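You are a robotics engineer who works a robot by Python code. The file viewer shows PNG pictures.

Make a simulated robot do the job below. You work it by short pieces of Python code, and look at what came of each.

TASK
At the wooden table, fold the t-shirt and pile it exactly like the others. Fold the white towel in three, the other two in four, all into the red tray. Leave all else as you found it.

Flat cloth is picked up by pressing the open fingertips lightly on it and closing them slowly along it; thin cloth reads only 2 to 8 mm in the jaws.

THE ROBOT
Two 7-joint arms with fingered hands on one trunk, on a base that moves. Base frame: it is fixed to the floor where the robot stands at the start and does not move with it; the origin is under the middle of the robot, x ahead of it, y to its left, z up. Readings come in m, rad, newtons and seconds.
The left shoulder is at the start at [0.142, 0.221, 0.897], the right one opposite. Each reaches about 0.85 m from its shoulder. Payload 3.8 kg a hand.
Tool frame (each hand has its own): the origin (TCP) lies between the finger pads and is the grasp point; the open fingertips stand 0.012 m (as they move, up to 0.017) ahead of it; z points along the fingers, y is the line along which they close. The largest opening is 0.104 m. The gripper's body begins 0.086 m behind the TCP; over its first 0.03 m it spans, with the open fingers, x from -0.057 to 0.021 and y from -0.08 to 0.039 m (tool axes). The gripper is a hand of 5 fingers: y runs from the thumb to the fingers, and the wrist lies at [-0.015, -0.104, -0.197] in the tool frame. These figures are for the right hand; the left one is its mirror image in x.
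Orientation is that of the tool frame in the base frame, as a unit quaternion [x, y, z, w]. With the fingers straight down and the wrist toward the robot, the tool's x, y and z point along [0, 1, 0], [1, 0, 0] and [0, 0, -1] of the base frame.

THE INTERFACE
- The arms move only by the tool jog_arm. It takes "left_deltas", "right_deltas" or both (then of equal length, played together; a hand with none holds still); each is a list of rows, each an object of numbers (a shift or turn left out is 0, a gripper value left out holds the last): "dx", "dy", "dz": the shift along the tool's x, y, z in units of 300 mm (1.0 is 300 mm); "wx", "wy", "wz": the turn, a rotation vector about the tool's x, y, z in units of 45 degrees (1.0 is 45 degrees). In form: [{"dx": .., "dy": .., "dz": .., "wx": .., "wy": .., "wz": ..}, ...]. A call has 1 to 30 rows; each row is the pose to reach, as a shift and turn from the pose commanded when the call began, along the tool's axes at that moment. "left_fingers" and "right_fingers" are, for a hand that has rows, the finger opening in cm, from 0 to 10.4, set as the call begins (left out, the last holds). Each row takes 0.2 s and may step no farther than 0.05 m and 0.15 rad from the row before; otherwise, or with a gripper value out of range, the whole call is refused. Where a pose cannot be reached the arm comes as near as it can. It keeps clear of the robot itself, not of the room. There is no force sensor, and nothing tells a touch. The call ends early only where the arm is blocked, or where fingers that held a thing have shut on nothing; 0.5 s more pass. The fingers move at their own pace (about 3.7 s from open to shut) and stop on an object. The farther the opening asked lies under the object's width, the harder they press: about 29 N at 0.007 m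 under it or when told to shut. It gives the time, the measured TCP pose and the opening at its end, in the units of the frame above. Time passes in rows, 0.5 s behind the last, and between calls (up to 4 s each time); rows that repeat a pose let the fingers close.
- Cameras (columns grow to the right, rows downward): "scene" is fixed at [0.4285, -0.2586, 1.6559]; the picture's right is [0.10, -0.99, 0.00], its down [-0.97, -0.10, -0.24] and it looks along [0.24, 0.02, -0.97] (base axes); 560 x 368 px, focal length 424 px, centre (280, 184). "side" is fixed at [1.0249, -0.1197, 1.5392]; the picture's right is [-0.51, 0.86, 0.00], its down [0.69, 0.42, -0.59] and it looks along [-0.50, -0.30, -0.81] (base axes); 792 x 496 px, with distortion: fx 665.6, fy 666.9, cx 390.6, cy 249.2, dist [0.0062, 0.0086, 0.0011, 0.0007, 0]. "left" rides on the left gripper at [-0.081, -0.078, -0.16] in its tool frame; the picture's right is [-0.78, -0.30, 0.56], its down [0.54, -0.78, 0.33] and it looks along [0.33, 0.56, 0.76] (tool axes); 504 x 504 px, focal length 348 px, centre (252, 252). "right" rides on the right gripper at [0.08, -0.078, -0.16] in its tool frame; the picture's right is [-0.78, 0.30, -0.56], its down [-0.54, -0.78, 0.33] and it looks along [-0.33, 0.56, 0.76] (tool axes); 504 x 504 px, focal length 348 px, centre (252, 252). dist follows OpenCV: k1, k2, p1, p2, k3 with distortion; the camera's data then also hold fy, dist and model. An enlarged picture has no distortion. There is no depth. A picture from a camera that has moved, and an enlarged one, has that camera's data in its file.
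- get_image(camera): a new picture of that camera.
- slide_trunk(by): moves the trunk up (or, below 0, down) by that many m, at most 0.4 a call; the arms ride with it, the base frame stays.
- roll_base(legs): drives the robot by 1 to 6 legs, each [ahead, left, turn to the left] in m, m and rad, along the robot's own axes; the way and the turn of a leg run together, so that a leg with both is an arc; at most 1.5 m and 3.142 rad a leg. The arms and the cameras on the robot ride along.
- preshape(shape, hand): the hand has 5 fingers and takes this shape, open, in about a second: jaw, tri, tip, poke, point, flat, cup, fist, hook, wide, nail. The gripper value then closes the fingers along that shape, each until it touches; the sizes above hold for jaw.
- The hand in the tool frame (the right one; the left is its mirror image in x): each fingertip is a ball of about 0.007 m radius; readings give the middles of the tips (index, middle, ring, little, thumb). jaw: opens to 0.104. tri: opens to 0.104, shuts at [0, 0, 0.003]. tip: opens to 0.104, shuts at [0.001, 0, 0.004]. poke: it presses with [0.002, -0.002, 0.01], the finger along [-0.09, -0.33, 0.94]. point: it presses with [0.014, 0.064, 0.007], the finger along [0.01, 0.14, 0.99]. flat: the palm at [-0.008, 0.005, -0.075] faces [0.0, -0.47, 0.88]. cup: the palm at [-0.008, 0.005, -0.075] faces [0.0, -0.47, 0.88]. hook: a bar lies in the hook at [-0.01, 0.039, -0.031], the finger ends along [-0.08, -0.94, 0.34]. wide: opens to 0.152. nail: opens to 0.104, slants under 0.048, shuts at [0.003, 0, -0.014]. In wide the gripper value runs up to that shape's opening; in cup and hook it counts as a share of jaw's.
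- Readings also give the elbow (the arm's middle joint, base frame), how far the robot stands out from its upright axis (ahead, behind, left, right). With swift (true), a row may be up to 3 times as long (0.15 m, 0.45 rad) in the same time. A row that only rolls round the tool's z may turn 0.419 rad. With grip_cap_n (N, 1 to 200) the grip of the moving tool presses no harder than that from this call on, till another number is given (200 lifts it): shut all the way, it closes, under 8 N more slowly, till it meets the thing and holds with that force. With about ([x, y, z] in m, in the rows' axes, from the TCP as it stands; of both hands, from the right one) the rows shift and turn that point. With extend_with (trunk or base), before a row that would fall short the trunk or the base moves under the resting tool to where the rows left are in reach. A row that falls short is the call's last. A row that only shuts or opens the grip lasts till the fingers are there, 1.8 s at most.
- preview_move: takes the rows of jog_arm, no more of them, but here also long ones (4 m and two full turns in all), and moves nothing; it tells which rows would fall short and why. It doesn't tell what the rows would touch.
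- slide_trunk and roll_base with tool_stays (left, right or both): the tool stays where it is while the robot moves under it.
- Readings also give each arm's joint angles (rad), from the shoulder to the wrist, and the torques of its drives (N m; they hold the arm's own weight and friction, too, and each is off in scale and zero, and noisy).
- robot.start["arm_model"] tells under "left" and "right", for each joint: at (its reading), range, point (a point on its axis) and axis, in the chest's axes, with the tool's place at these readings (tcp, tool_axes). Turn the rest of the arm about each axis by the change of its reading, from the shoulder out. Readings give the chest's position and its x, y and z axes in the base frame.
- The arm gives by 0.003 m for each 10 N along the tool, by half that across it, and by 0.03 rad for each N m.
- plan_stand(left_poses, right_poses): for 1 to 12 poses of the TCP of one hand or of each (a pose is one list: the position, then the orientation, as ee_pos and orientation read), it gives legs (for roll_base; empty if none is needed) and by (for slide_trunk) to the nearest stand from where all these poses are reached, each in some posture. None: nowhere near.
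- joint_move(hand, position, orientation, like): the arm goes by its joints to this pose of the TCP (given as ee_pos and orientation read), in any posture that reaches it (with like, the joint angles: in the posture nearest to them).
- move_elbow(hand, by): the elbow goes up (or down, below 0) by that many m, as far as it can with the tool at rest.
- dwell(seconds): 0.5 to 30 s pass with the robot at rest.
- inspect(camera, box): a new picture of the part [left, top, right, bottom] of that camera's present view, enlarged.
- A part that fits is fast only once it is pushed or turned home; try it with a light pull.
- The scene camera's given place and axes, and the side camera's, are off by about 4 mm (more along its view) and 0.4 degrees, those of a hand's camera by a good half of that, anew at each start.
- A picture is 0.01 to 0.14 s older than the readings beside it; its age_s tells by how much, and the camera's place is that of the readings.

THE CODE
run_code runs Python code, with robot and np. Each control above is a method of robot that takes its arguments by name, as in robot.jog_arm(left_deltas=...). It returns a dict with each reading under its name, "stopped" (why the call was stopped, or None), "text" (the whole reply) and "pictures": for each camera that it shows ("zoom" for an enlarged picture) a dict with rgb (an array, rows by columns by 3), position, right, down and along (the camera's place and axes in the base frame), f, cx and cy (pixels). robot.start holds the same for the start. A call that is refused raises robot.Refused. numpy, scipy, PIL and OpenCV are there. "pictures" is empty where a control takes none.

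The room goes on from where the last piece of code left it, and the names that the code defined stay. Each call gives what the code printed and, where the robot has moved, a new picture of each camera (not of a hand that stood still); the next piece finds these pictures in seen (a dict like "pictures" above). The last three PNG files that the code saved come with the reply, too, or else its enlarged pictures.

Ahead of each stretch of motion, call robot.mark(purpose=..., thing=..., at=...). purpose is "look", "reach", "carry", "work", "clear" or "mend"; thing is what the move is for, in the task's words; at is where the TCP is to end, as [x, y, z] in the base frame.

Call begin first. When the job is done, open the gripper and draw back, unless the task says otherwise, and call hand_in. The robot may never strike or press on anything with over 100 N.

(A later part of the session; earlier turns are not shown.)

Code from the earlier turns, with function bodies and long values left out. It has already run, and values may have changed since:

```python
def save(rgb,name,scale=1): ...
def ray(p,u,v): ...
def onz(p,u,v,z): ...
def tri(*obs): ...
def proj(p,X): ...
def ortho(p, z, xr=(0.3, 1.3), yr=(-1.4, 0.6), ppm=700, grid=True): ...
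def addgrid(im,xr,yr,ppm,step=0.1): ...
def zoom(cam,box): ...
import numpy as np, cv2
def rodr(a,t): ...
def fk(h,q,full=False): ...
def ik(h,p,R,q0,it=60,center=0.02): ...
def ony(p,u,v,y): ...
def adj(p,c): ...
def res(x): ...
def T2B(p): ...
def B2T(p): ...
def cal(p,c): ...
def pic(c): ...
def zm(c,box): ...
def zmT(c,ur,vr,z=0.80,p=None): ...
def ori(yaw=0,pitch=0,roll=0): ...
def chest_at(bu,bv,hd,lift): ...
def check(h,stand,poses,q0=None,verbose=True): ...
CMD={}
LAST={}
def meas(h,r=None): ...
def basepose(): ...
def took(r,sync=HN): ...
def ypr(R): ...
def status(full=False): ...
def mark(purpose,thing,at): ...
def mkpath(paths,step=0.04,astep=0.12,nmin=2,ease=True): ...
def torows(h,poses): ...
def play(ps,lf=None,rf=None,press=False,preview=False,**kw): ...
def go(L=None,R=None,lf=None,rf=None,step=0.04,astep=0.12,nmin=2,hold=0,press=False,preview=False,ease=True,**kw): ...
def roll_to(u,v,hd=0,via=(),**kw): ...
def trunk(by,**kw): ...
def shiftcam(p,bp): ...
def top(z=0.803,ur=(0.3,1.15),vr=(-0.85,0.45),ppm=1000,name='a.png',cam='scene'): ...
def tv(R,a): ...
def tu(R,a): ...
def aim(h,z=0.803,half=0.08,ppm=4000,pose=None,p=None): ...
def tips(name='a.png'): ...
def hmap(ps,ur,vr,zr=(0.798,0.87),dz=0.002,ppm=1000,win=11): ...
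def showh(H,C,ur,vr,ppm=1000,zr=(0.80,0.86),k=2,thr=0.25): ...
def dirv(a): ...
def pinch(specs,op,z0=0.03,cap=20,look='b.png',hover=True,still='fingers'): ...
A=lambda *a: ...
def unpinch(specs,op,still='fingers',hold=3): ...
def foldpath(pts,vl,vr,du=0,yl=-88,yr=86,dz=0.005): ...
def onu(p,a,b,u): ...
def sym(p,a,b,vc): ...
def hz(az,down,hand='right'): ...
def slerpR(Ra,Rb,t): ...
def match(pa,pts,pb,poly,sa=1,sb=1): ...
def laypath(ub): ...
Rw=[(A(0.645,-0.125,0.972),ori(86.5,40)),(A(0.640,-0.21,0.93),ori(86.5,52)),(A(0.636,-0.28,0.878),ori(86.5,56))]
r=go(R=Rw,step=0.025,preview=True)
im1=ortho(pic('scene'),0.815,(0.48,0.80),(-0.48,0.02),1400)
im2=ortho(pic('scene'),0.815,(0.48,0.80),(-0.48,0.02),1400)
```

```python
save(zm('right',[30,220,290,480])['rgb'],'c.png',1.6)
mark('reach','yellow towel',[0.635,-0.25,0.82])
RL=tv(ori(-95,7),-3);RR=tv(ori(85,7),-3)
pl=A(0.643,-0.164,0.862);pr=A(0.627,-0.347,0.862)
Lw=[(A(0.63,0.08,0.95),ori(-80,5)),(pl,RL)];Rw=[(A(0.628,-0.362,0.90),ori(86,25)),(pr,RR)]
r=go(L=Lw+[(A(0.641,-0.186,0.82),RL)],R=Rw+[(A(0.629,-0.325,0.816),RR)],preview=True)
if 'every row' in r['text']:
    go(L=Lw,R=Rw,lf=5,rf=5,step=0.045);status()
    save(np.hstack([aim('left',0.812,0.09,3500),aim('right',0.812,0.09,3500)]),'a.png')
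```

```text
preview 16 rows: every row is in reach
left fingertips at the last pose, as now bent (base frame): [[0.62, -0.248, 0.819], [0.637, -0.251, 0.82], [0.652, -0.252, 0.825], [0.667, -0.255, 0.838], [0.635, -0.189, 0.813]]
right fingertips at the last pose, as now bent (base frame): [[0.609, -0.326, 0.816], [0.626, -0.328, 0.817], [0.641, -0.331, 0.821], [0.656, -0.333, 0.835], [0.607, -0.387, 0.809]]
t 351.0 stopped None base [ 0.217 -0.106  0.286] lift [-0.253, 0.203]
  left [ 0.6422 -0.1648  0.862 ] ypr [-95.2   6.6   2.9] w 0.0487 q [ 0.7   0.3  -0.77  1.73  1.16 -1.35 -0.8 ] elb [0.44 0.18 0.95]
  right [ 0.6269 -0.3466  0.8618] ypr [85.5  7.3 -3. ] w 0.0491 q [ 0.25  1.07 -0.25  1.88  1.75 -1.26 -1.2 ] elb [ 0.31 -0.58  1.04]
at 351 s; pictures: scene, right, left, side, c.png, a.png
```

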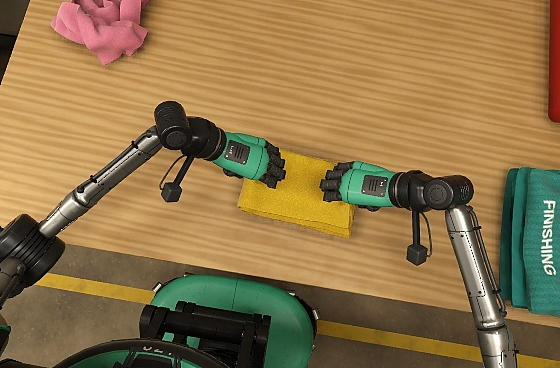

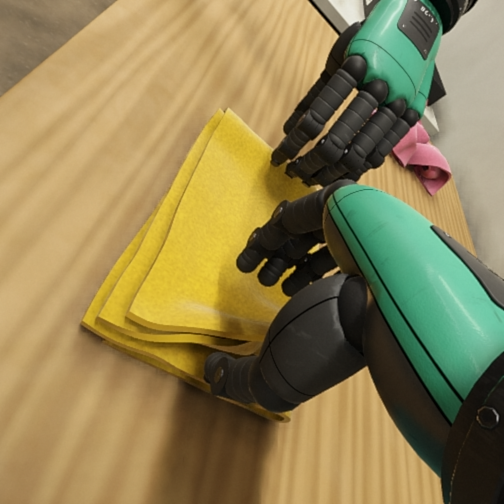

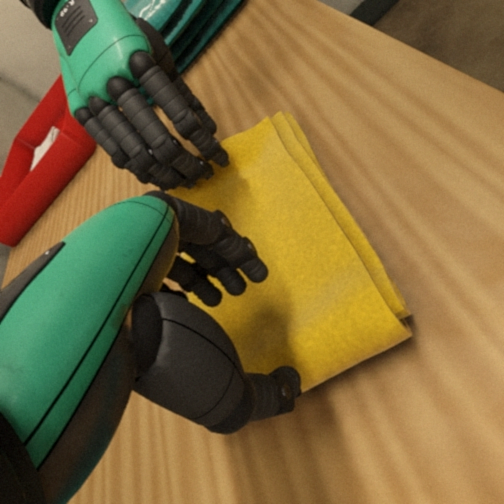

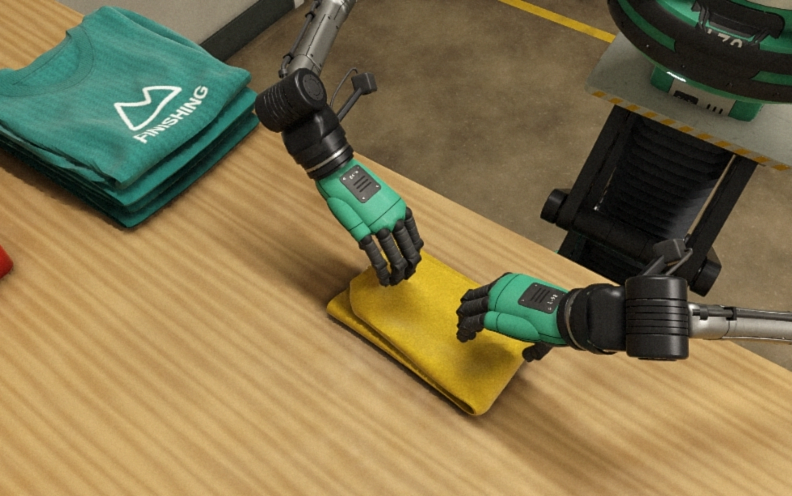

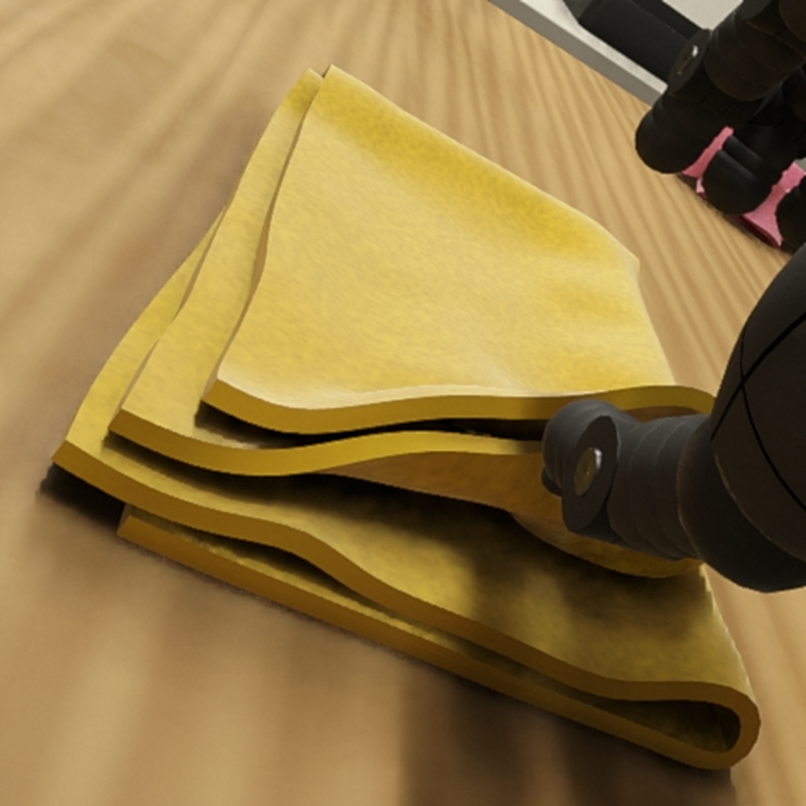

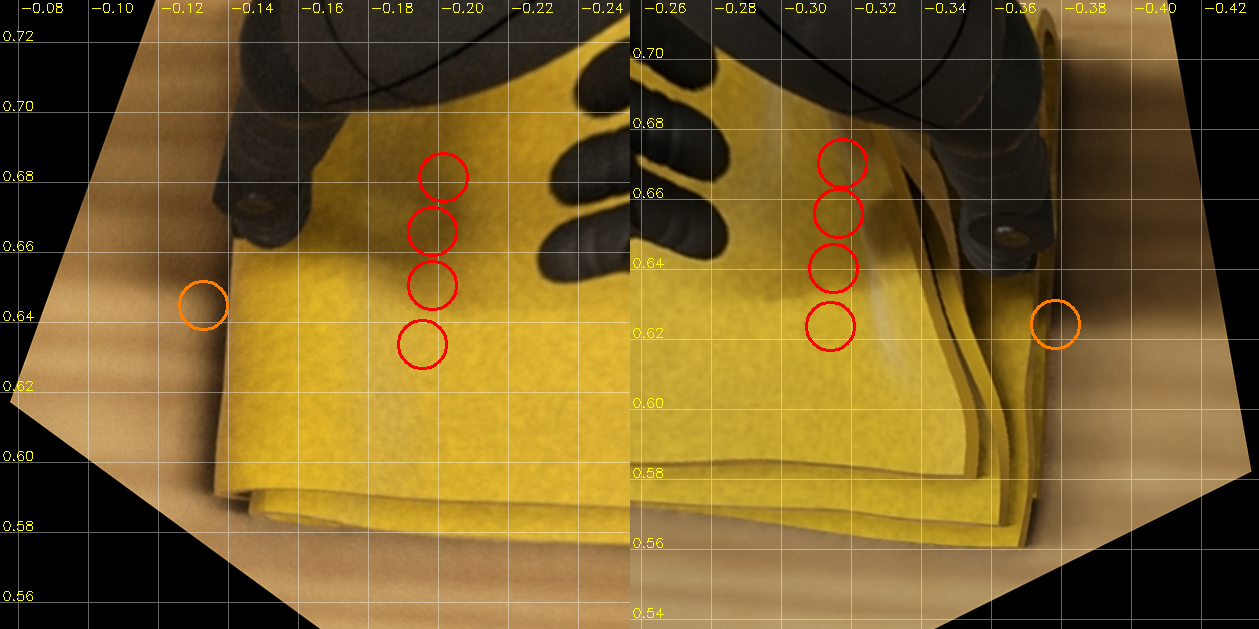

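```python
sp={'left':(A(0.641,-0.163,0.818),RL),'right':(A(0.627,-0.3515,0.8135),RR)}
pinch(sp,5.0,hover=False)
mark('carry','yellow towel',[0.68,-0.22,1.02])
pl,pr=CMD['left'][0],CMD['right'][0]
go(L=[(pl+A(0,0.002,0.045),tv(ori(-95,5),-6))],R=[(pr+A(0,-0.002,0.045),tv(ori(85,5),-6))],step=0.02)
status(True);tips('a.png')
```

```text
off left [ 0.0003 -0.0001  0.0048] 0.014
  off right [-0.      0.0008  0.006 ] 0.014
  off left [-0.0003 -0.0004  0.0071] 0.015
  off right [-0.0001  0.0012  0.0071] 0.014
left w 0.0109 tips y [0.0103, 0.0113, 0.0045, 0.0043, -0.0205]
right w 0.016 tips y [0.0128, 0.0118, 0.0102, 0.0104, -0.0133]
t 356.0 stopped None base [ 0.217 -0.106  0.286] lift [-0.253, 0.203]
  left [ 0.6388 -0.1832  0.8632] ypr [-95.7   4.7   6. ] w 0.0044 q [ 0.72  0.28 -0.82  1.75  1.08 -1.34 -0.76] elb [0.44 0.17 0.95]
    tips [[-0.0035, 0.0099, 0.0056], [0.0108, 0.0094, 0.0046], [0.0282, 0.0035, 0.0008], [0.0424, 0.003, -0.0119], [0.0019, -0.0151, 0.0022]] tq [13.36, -3.14, 6.7, 4.57, 0.25, 0.08, 0.21]
  right [ 0.6284 -0.3305  0.8586] ypr [85.8  5.8 -5.9] w 0.0086 q [ 0.25  1.05 -0.27  1.94  1.67 -1.22 -1.16] elb [ 0.31 -0.58  1.03]
    tips [[0.0058, 0.0127, 0.0046], [-0.0106, 0.0115, 0.0035], [-0.0277, 0.0098, 0.0013], [-0.0426, 0.0086, -0.012], [-0.001, -0.012, 0.0027]] tq [7.13, 6.36, 5.3, 2.23, 0.16, 0.08, -0.04]
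at 356 s; pictures: scene, right, left, side, b.png, a.png
```

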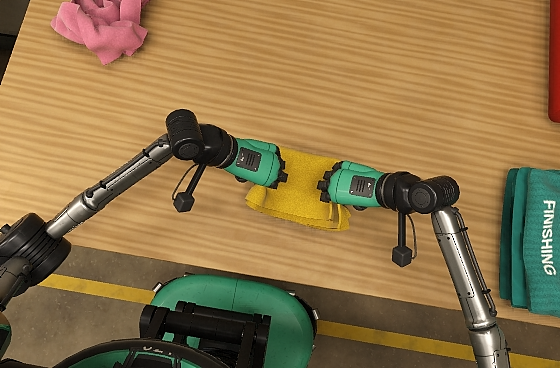

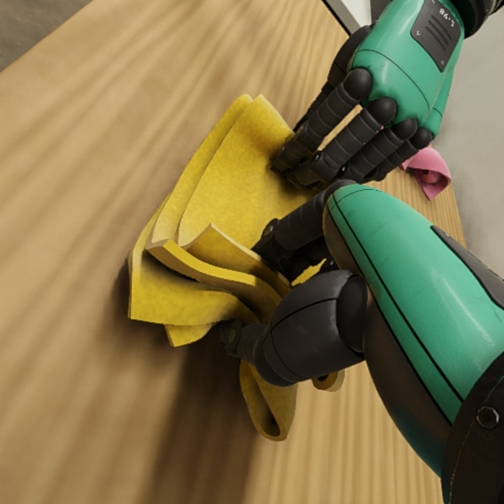

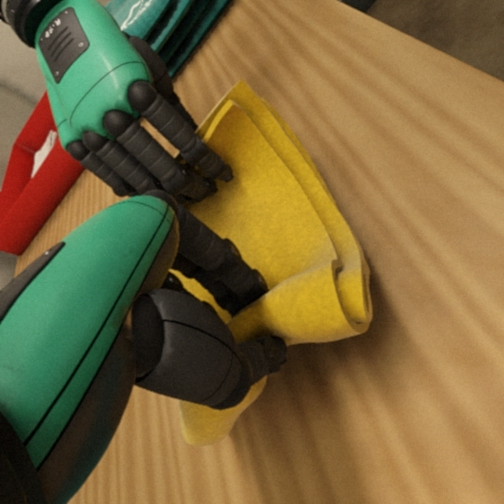

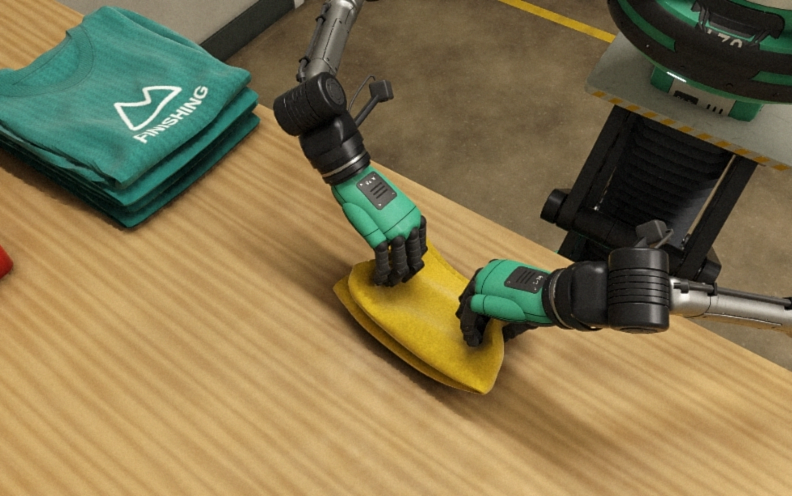

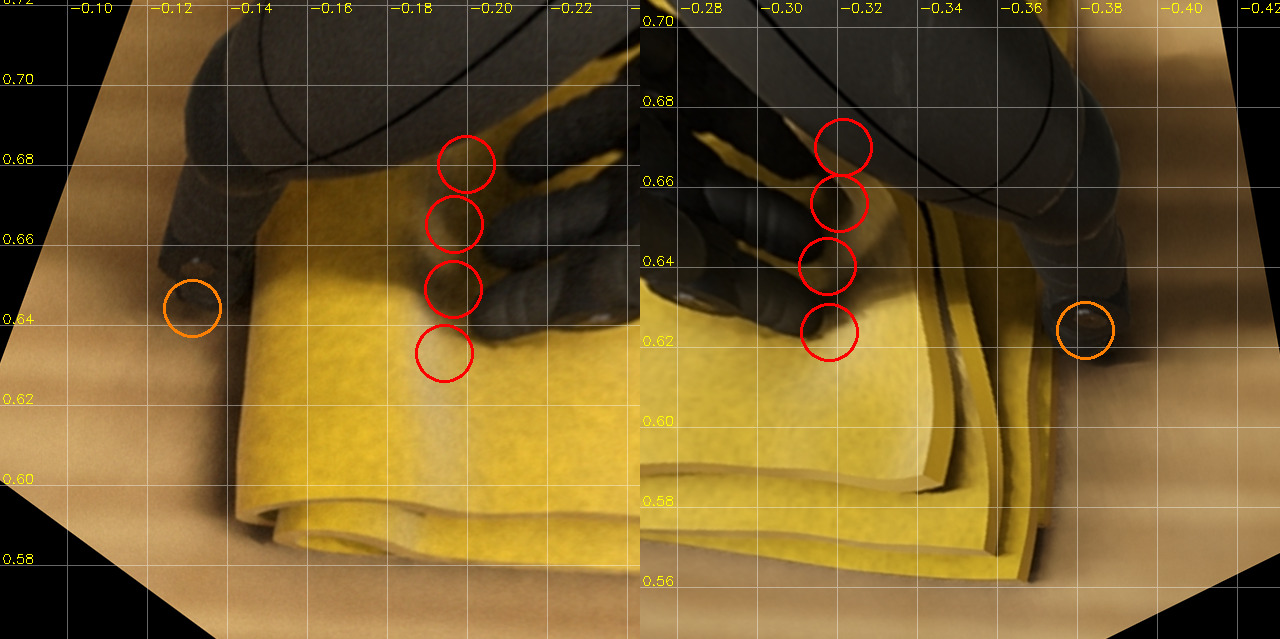

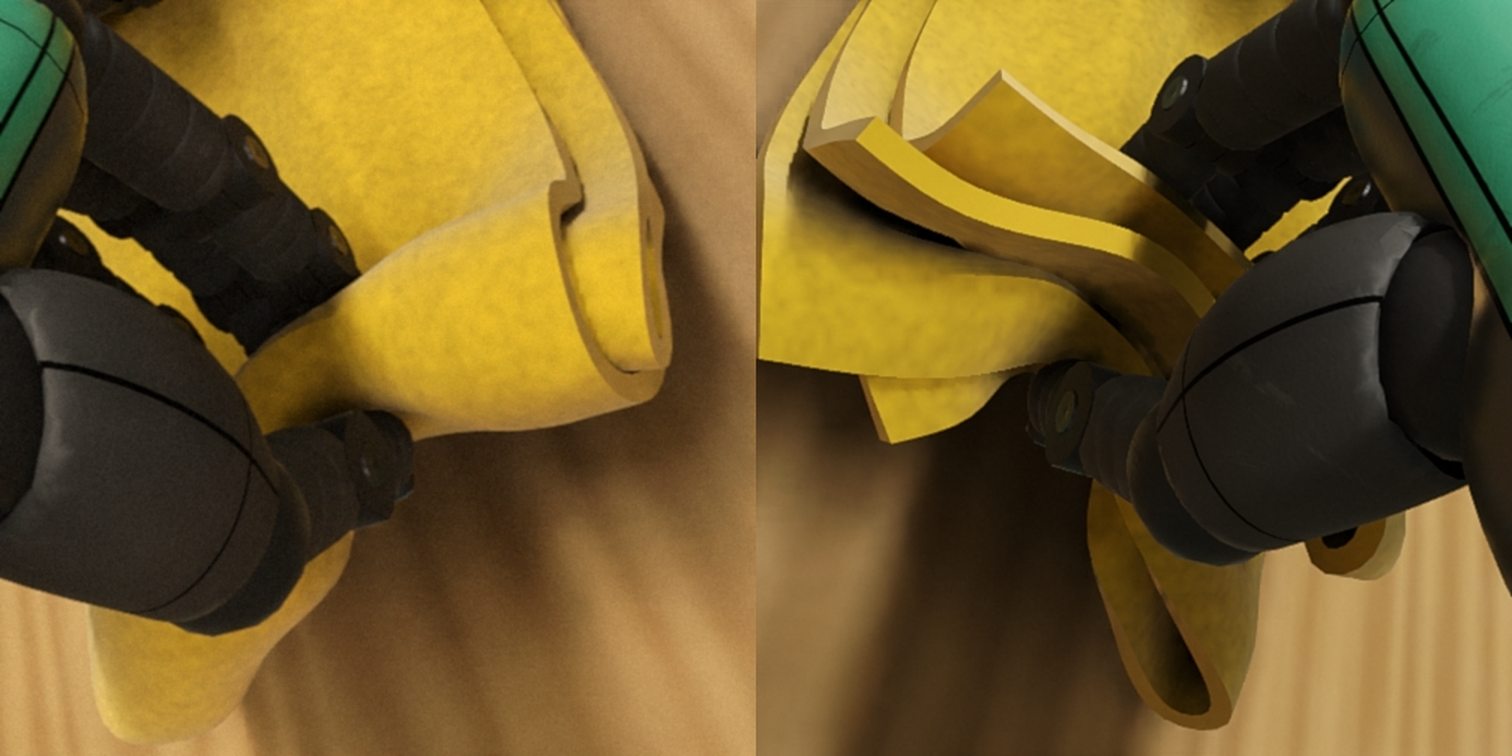

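```python
RL=tv(ori(-90,4),-18);RR=tv(ori(90,4),-18)
Lw=[(A(0.70,-0.130,1.025),RL)];Rw=[(A(0.70,-0.279,1.021),RR)]
r=go(L=Lw,R=Rw,preview=True)
if 'every row' in r['text']:
    go(L=Lw,R=Rw,step=0.03)
    mark('carry','yellow towel',[0.76,-1.045,1.02])
    roll_to(0.275,-0.945,0);status()
```

```text
preview 6 rows: every row is in reach
left fingertips at the last pose, as now bent (base frame): [[0.689, -0.176, 1.02], [0.703, -0.176, 1.025], [0.718, -0.172, 1.033], [0.728, -0.17, 1.05], [0.695, -0.152, 1.022]]
right fingertips at the last pose, as now bent (base frame): [[0.681, -0.302, 1.016], [0.697, -0.304, 1.021], [0.712, -0.307, 1.029], [0.722, -0.31, 1.046], [0.686, -0.327, 1.018]]
t 363.5 stopped None base [ 0.274 -0.948  0.229] lift [-0.253, 0.203]
  left [ 0.7549 -0.9746  1.0253] ypr [-91.2   3.7  18.3] w 0.0038 q [ 0.97  0.32 -0.64  1.87  1.11 -1.52 -0.65] elb [ 0.54 -0.65  1.01]
  right [ 0.7559 -1.1215  1.0213] ypr [ 91.1   3.5 -18. ] w 0.0061 q [ 0.82  0.87 -0.39  1.93  1.58 -1.46 -0.96] elb [ 0.46 -1.39  1.04]
at 363 s; pictures: scene, right, left, side
```

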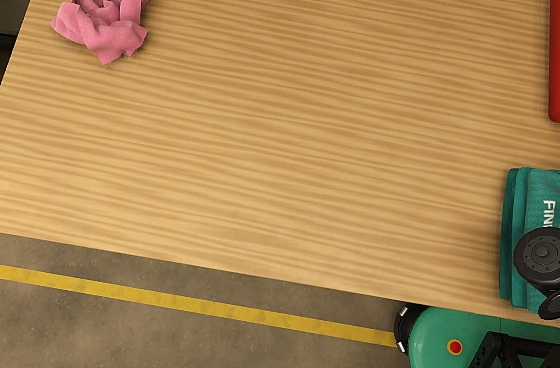

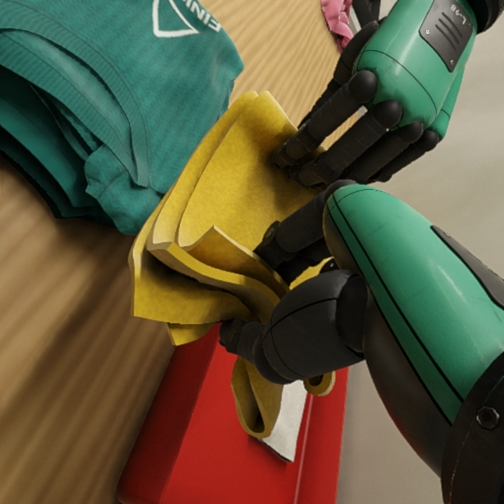

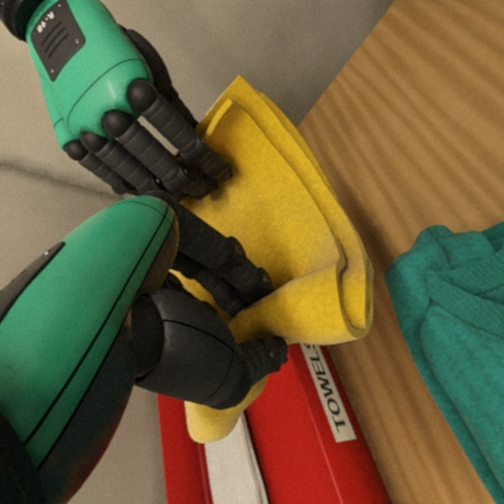

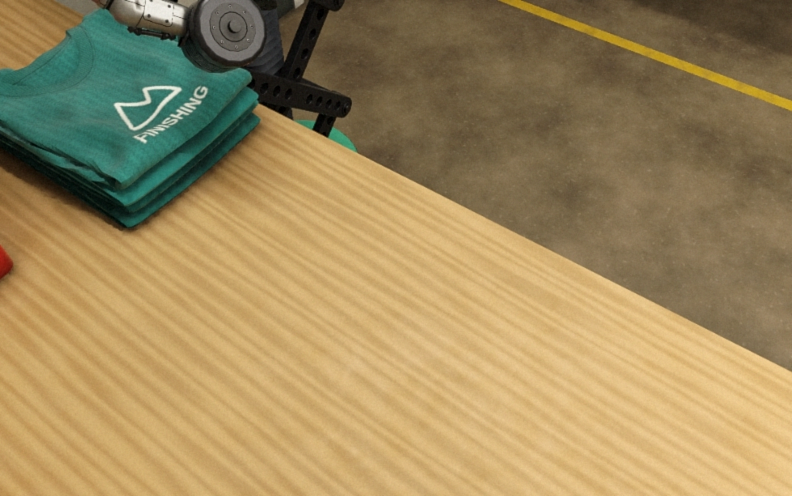

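```python
RL=tv(ori(-88,4),-22);RR=tv(ori(88,4),-22)
mark('carry','yellow towel',[0.968,-1.04,0.862])
Lw=[(A(0.95,-0.966,0.99),RL)];Rw=[(A(0.95,-1.115,0.986),RR)]
r=go(L=Lw,R=Rw,preview=True)
if 'every row' in r['text']:
    go(L=Lw,R=Rw,step=0.035);trunk(-0.055)
    Lw=[(A(0.968,-0.966,0.90),RL)];Rw=[(A(0.968,-1.115,0.896),RR)]
    r=go(L=Lw+[(A(0.968,-0.966,0.86),RL)],R=Rw+[(A(0.968,-1.115,0.856),RR)],preview=True)
    if 'every row' in r['text']: go(L=Lw,R=Rw,step=0.02)
    status()
```

```text
preview 7 rows: every row is in reach
left fingertips at the last pose, as now bent (base frame): [[0.894, -1.024, 0.983], [0.91, -1.024, 0.991], [0.925, -1.019, 1.0], [0.933, -1.017, 1.017], [0.901, -1.0, 0.986]]
right fingertips at the last pose, as now bent (base frame): [[0.888, -1.151, 0.981], [0.903, -1.152, 0.987], [0.917, -1.16, 0.997], [0.926, -1.162, 1.014], [0.892, -1.176, 0.983]]
preview 4 rows: every row is in reach
left fingertips at the last pose, as now bent (base frame): [[0.912, -1.023, 0.852], [0.928, -1.023, 0.859], [0.943, -1.018, 0.868], [0.951, -1.016, 0.885], [0.92, -0.999, 0.855]]
right fingertips at the last pose, as now bent (base frame): [[0.906, -1.152, 0.851], [0.921, -1.153, 0.856], [0.935, -1.161, 0.867], [0.944, -1.163, 0.884], [0.91, -1.176, 0.853]]
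t 367.9 stopped None base [ 0.274 -0.948  0.229] lift [-0.198, 0.258]
  left [ 0.9681 -0.9666  0.8993] ypr [-89.6   4.8  22.3] w 0.0038 q [ 1.26  0.02 -0.5   0.88  1.02 -1.26 -1.29] elb [ 0.6  -0.74  1.  ]
  right [ 0.9678 -1.1146  0.8952] ypr [ 89.7   4.4 -21.9] w 0.0061 q [ 1.2   0.33 -0.38  0.96  1.2  -1.44 -1.5 ] elb [ 0.59 -1.25  1.  ]
at 368 s; pictures: scene, right, left, side
```

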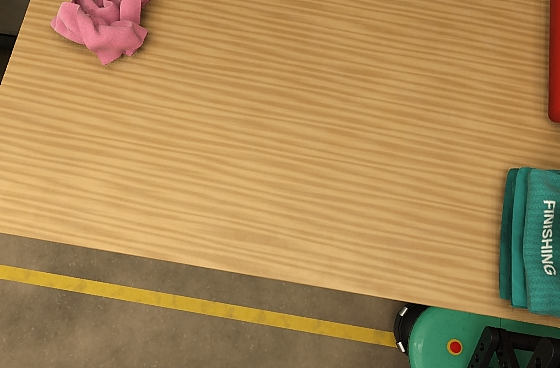

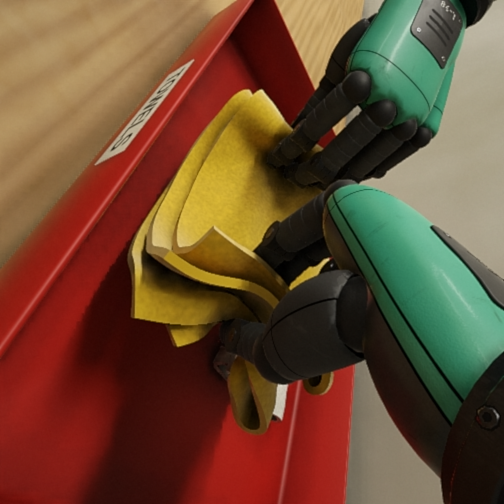

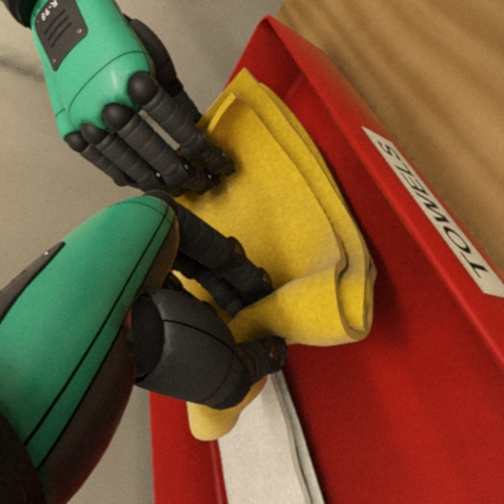

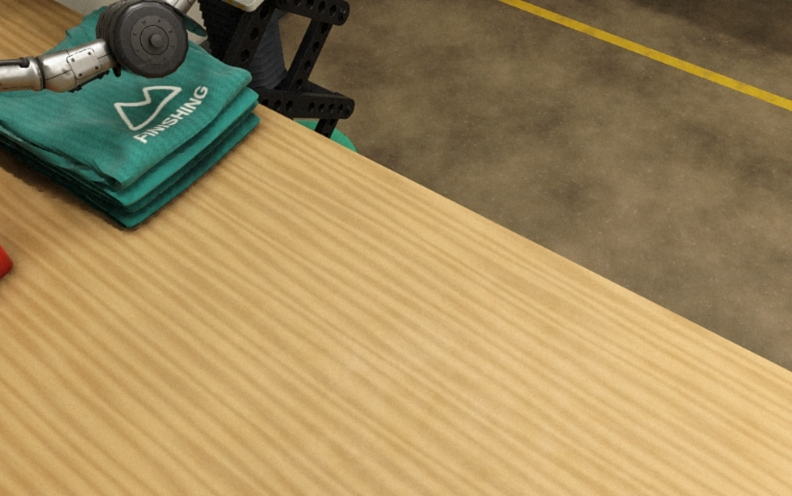

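```python
pl_,pr_=pic('left'),pic('right')
print('near right corner',tri((pl_,246,68),(pr_,131,317)))
print('near left',tri((pl_,369,330),(pr_,247,90)),tri((pl_,369,322),(pr_,261,90)))
print('rim corner R',onz(pl_,268,17,0.87),'rim L',onz(pr_,0,330,0.87))
```

```text
near right corner (array([ 0.911 , -1.152 ,  0.8941]), [0.004, 0.004])
near left (array([ 0.9236, -0.9398,  0.8773]), [0.0028, 0.0028]) (array([ 0.9234, -0.9408,  0.885 ]), [0.0028, 0.0028])
rim corner R [ 0.88930358 -1.22282048  0.87      ] rim L [ 0.87889432 -1.17175645  0.87      ]
at 368 s; pictures: none, as the robot has not moved
```

```python
RL=tv(ori(-88,4),-18);RR=tv(ori(88,4),-18)
Lw=[(A(0.962,-0.964,0.854),RL)];Rw=[(A(0.962,-1.114,0.850),RR)]
L2=[(A(0.962,-0.940,0.858),RL)];R2_=[(A(0.962,-1.137,0.854),RR)]
r=go(L=Lw+L2,R=Rw+R2_,preview=True)
if 'every row' in r['text']:
    go(L=Lw,R=Rw,step=0.02)
    mark('clear','yellow towel',[0.96,-1.04,0.90])
    go(L=L2,R=R2_,lf=4.5,rf=4.5,nmin=7,ease=False,hold=1)
    go(L=[(A(0.955,-0.935,0.915),RL)],R=[(A(0.955,-1.14,0.911),RR)],step=0.03);status()
    ur=(0.85,1.25);vr=(-1.25,-0.74)
    save(np.hstack([ortho(pic(c),0.82,ur,vr,1400) for c in ['left','right']]),'a.png')
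```

```text
preview 4 rows: every row is in reach
left fingertips at the last pose, as now bent (base frame): [[0.907, -0.996, 0.851], [0.923, -0.996, 0.857], [0.939, -0.991, 0.865], [0.948, -0.989, 0.882], [0.914, -0.972, 0.853]]
right fingertips at the last pose, as now bent (base frame): [[0.899, -1.174, 0.85], [0.914, -1.175, 0.854], [0.928, -1.183, 0.864], [0.939, -1.185, 0.88], [0.902, -1.198, 0.851]]
t 372.7 stopped None base [ 0.274 -0.948  0.229] lift [-0.198, 0.258]
  left [ 0.9557 -0.9348  0.9156] ypr [-89.3   4.6  18.1] w 0.046 q [ 1.27  0.07 -0.47  0.94  1.05 -1.39 -1.25] elb [ 0.61 -0.72  1.01]
  right [ 0.955  -1.1403  0.9109] ypr [ 89.5   4.5 -18. ] w 0.0447 q [ 1.24  0.36 -0.36  0.94  1.22 -1.54 -1.48] elb [ 0.59 -1.26  1.01]
at 373 s; pictures: scene, right, left, side, a.png
```

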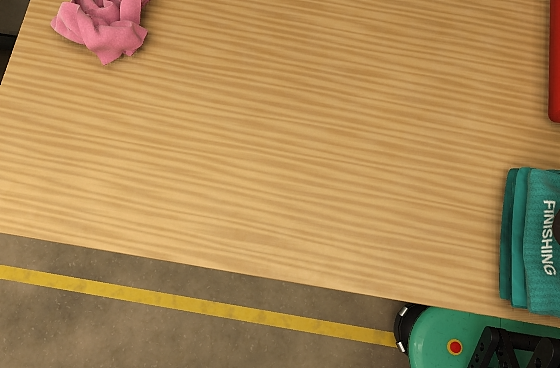

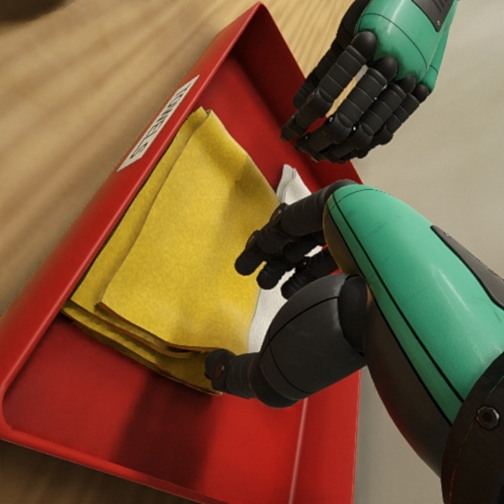

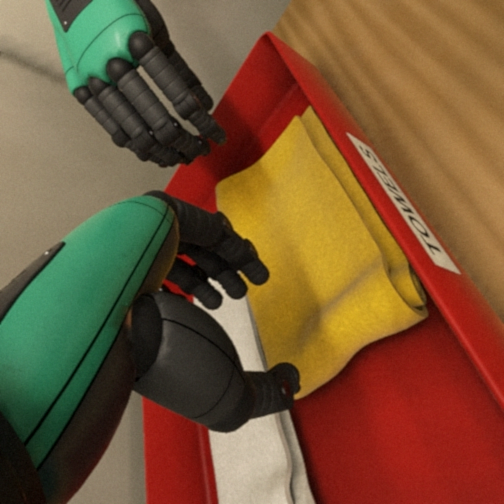

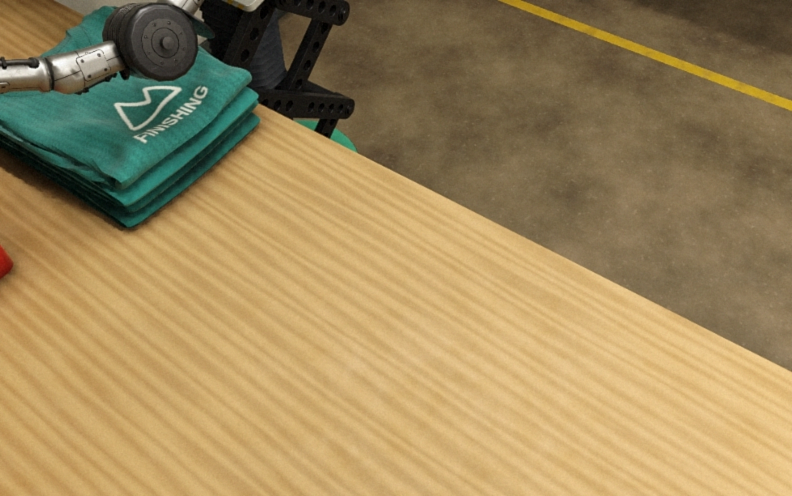

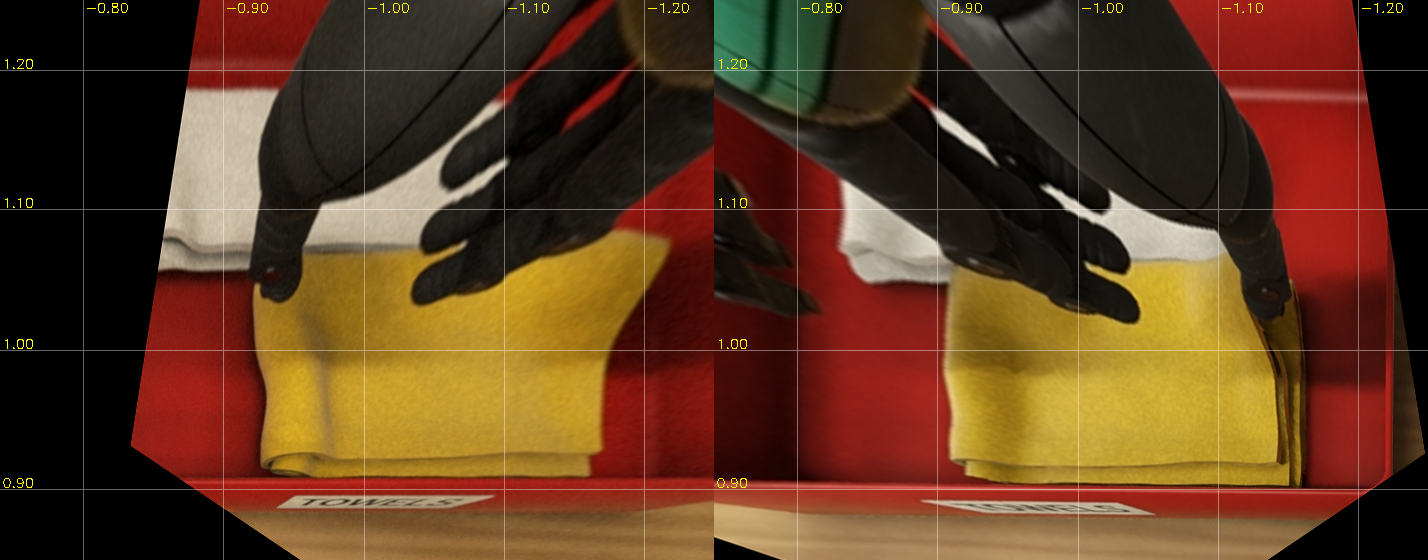

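```python
z1=zm('left',[210,90,470,410]);z2=zm('right',[40,150,300,410])
save(np.hstack([z1['rgb'],z2['rgb']]),'a.png',1.45)
pl_,pr_=pic('left'),pic('right')
print(tri((pl_,216,187),(pr_,243,352)),tri((pl_,298,116),(pr_,101,300)),tri((pl_,410,290),(pr_,210,109)))
```

```text
(array([ 1.0182, -1.1335,  0.866 ]), [0.0046, 0.0046]) (array([ 0.9175, -1.1458,  0.8328]), [0.0029, 0.0029]) (array([ 0.9113, -0.9386,  0.8385]), [0.0007, 0.0007])
at 373 s; pictures: a.png
```

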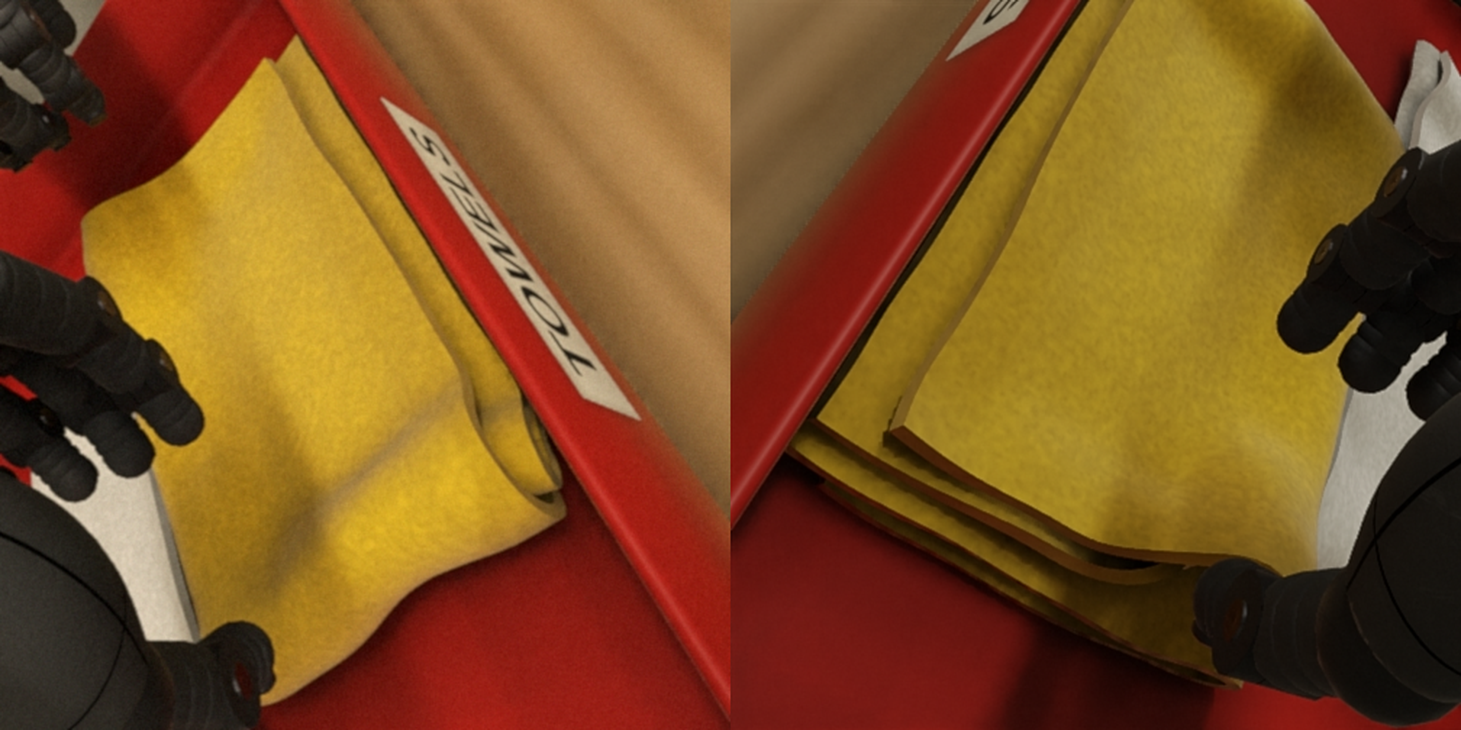

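```python
mark('work','yellow towel',[1.015,-1.125,0.824])
RLp=tv(ori(-88,0),-14);RRp=tv(ori(80,0),-28)
Lw=[(A(0.94,-0.952,0.875),RLp),(A(0.938,-0.950,0.829),RLp)];Rw=[(A(1.012,-1.122,0.885),RRp),(A(1.018,-1.124,0.826),RRp)]
r=go(L=Lw,R=Rw,preview=True)
if 'every row' in r['text']:
    go(L=Lw,R=Rw,lf=1.5,rf=1.5,step=0.018,press=True)
    im=zm('right',[100,200,360,460])['rgb']
    mark('clear','yellow towel',[0.96,-1.04,0.92])
    go(L=[(A(0.935,-0.93,0.92),tv(ori(-85,0),-18))],R=[(A(0.965,-1.125,0.92),tv(ori(80,0),-22))],step=0.03);status()
    z1=zm('left',[190,70,470,410]);z2=zm('right',[40,150,340,450])
    save(np.hstack([z1['rgb'],z2['rgb']]),'a.png',1.45);save(im,'b.png',1.5)
```

```text
preview 5 rows: every row is in reach
left fingertips at the last pose, as now bent (base frame): [[0.882, -1.027, 0.824], [0.898, -1.027, 0.828], [0.913, -1.028, 0.835], [0.926, -1.03, 0.851], [0.888, -0.966, 0.825]]
right fingertips at the last pose, as now bent (base frame): [[0.961, -1.145, 0.823], [0.976, -1.149, 0.831], [0.989, -1.152, 0.841], [0.996, -1.153, 0.86], [0.953, -1.206, 0.822]]
  off left [-0.0006 -0.0013  0.0046] 0.009
  off right [-0.0004  0.0007  0.004 ] 0.014
t 376.4 stopped None base [ 0.274 -0.948  0.229] lift [-0.198, 0.258]
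  left [ 0.9348 -0.9296  0.9194] ypr [-85.1   1.3  18.1] w 0.0147 q [ 1.2   0.12 -0.5   1.14  0.97 -1.43 -1.08] elb [ 0.6  -0.71  0.99]
  right [ 0.9646 -1.1246  0.92  ] ypr [ 80.7   3.5 -22.1] w 0.0147 q [ 1.16  0.36 -0.36  1.13  1.1  -1.42 -1.28] elb [ 0.58 -1.26  0.99]
at 376 s; pictures: scene, right, left, side, a.png, b.png
```

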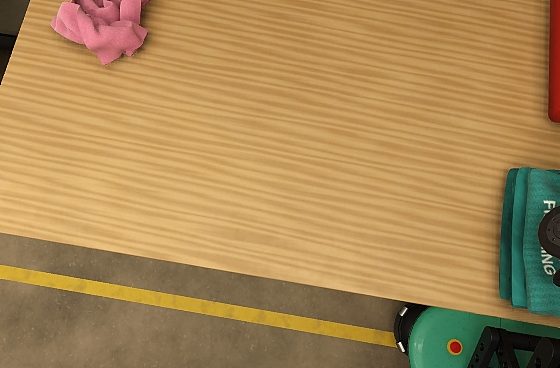

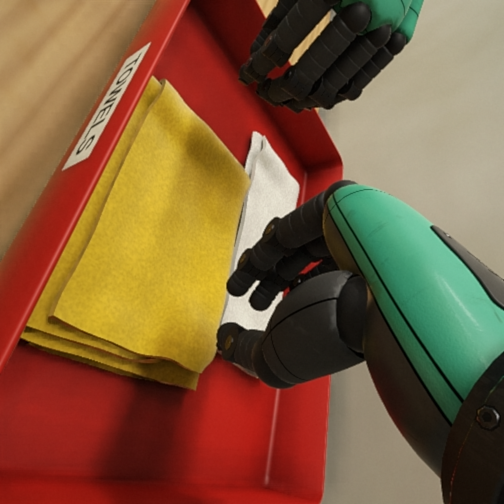

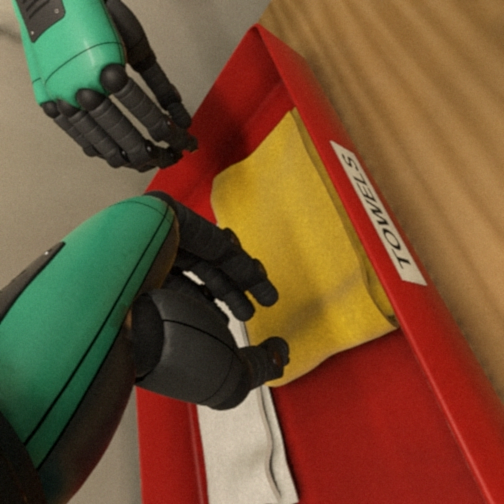

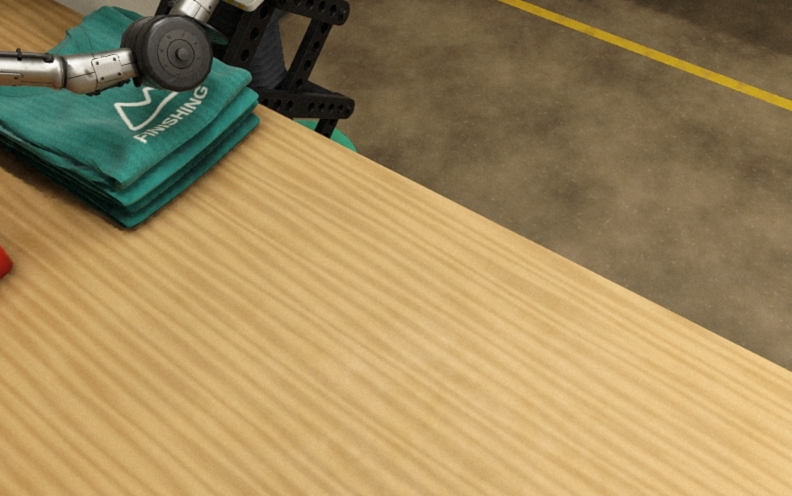

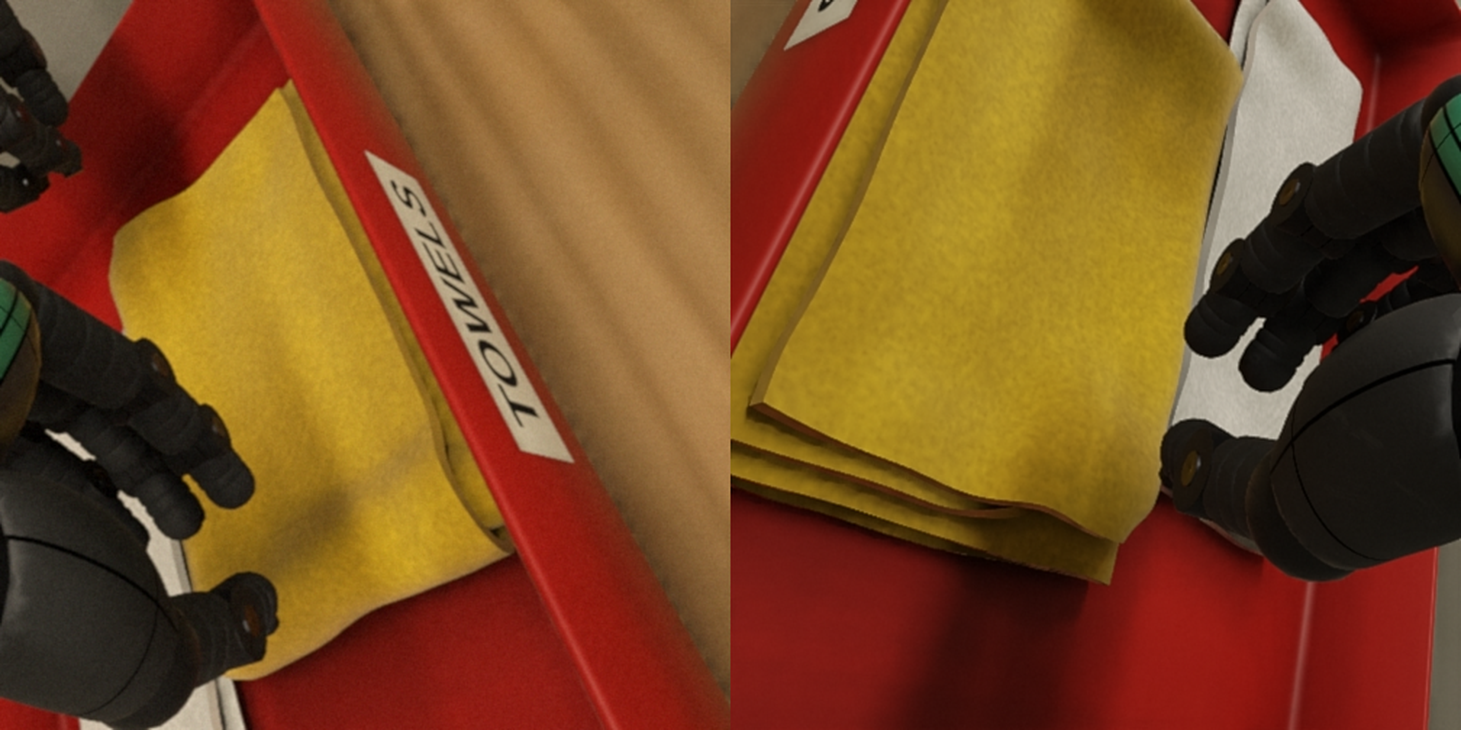

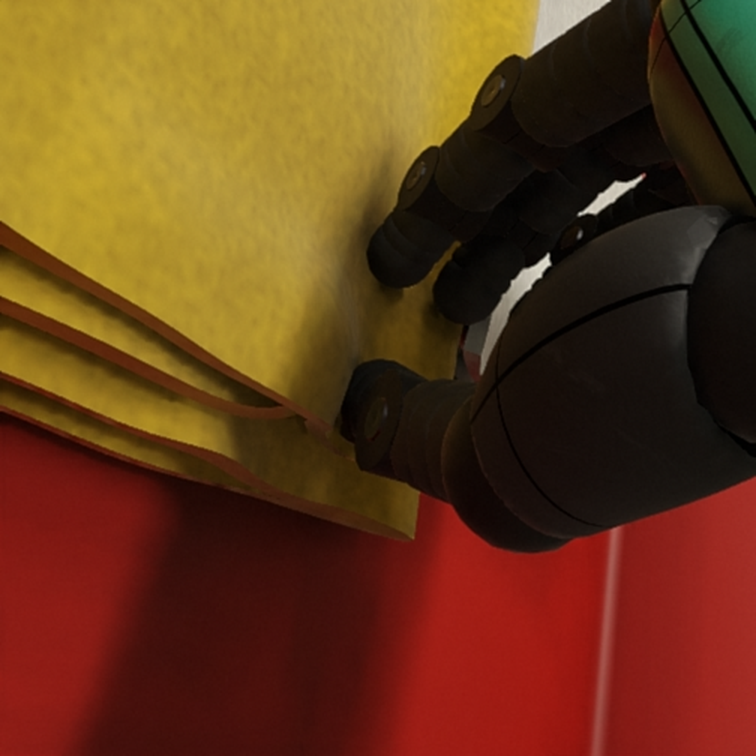

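```python
mark('reach','pink towel',[0.83,0.22,1.0])
Lw=[(A(0.92,-0.83,0.975),tv(ori(-60,0),-12)),(A(0.895,-0.63,0.965),ori(-15,3))]
Rw=[(A(0.90,-1.15,0.98),tv(ori(65,0),-15)),(A(0.78,-1.22,1.0),tv(ori(50),-10))]
r=go(L=Lw,R=Rw,preview=True)
if 'every row' in r['text']:
    go(L=Lw,R=Rw,lf=4.0,rf=4.5,step=0.045)
    trunk(0.06);roll_to(0.21,-0.10,0);status()
    save(zm('left',[150,200,450,500])['rgb'],'a.png',1.8)
    save(zm('scene',[35,0,175,92])['rgb'],'b.png',1.6)
```

```text
preview 12 rows: every row is in reach
left fingertips at the last pose, as now bent (base frame): [[0.873, -0.686, 0.96], [0.879, -0.67, 0.961], [0.883, -0.655, 0.965], [0.89, -0.64, 0.977], [0.846, -0.671, 0.961]]
right fingertips at the last pose, as now bent (base frame): [[0.722, -1.244, 0.997], [0.734, -1.255, 1.0], [0.747, -1.266, 1.006], [0.756, -1.276, 1.02], [0.706, -1.27, 0.996]]
t 385.9 stopped None base [ 0.211 -0.103  0.057] lift [-0.258, 0.199]
  left [0.8333 0.2128 1.0244] ypr [-15.2   2.9  -0.4] w 0.0382 q [ 0.94  0.62 -0.22  1.48  0.81 -1.51 -0.09] elb [0.45 0.28 1.04]
  right [ 0.7169 -0.3764  1.0604] ypr [50.   6.3 -7.4] w 0.0435 q [ 0.71  0.88 -0.1   1.91  1.33 -1.53 -0.41] elb [ 0.38 -0.55  1.04]
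at 386 s; pictures: scene, right, left, side, a.png, b.png
```

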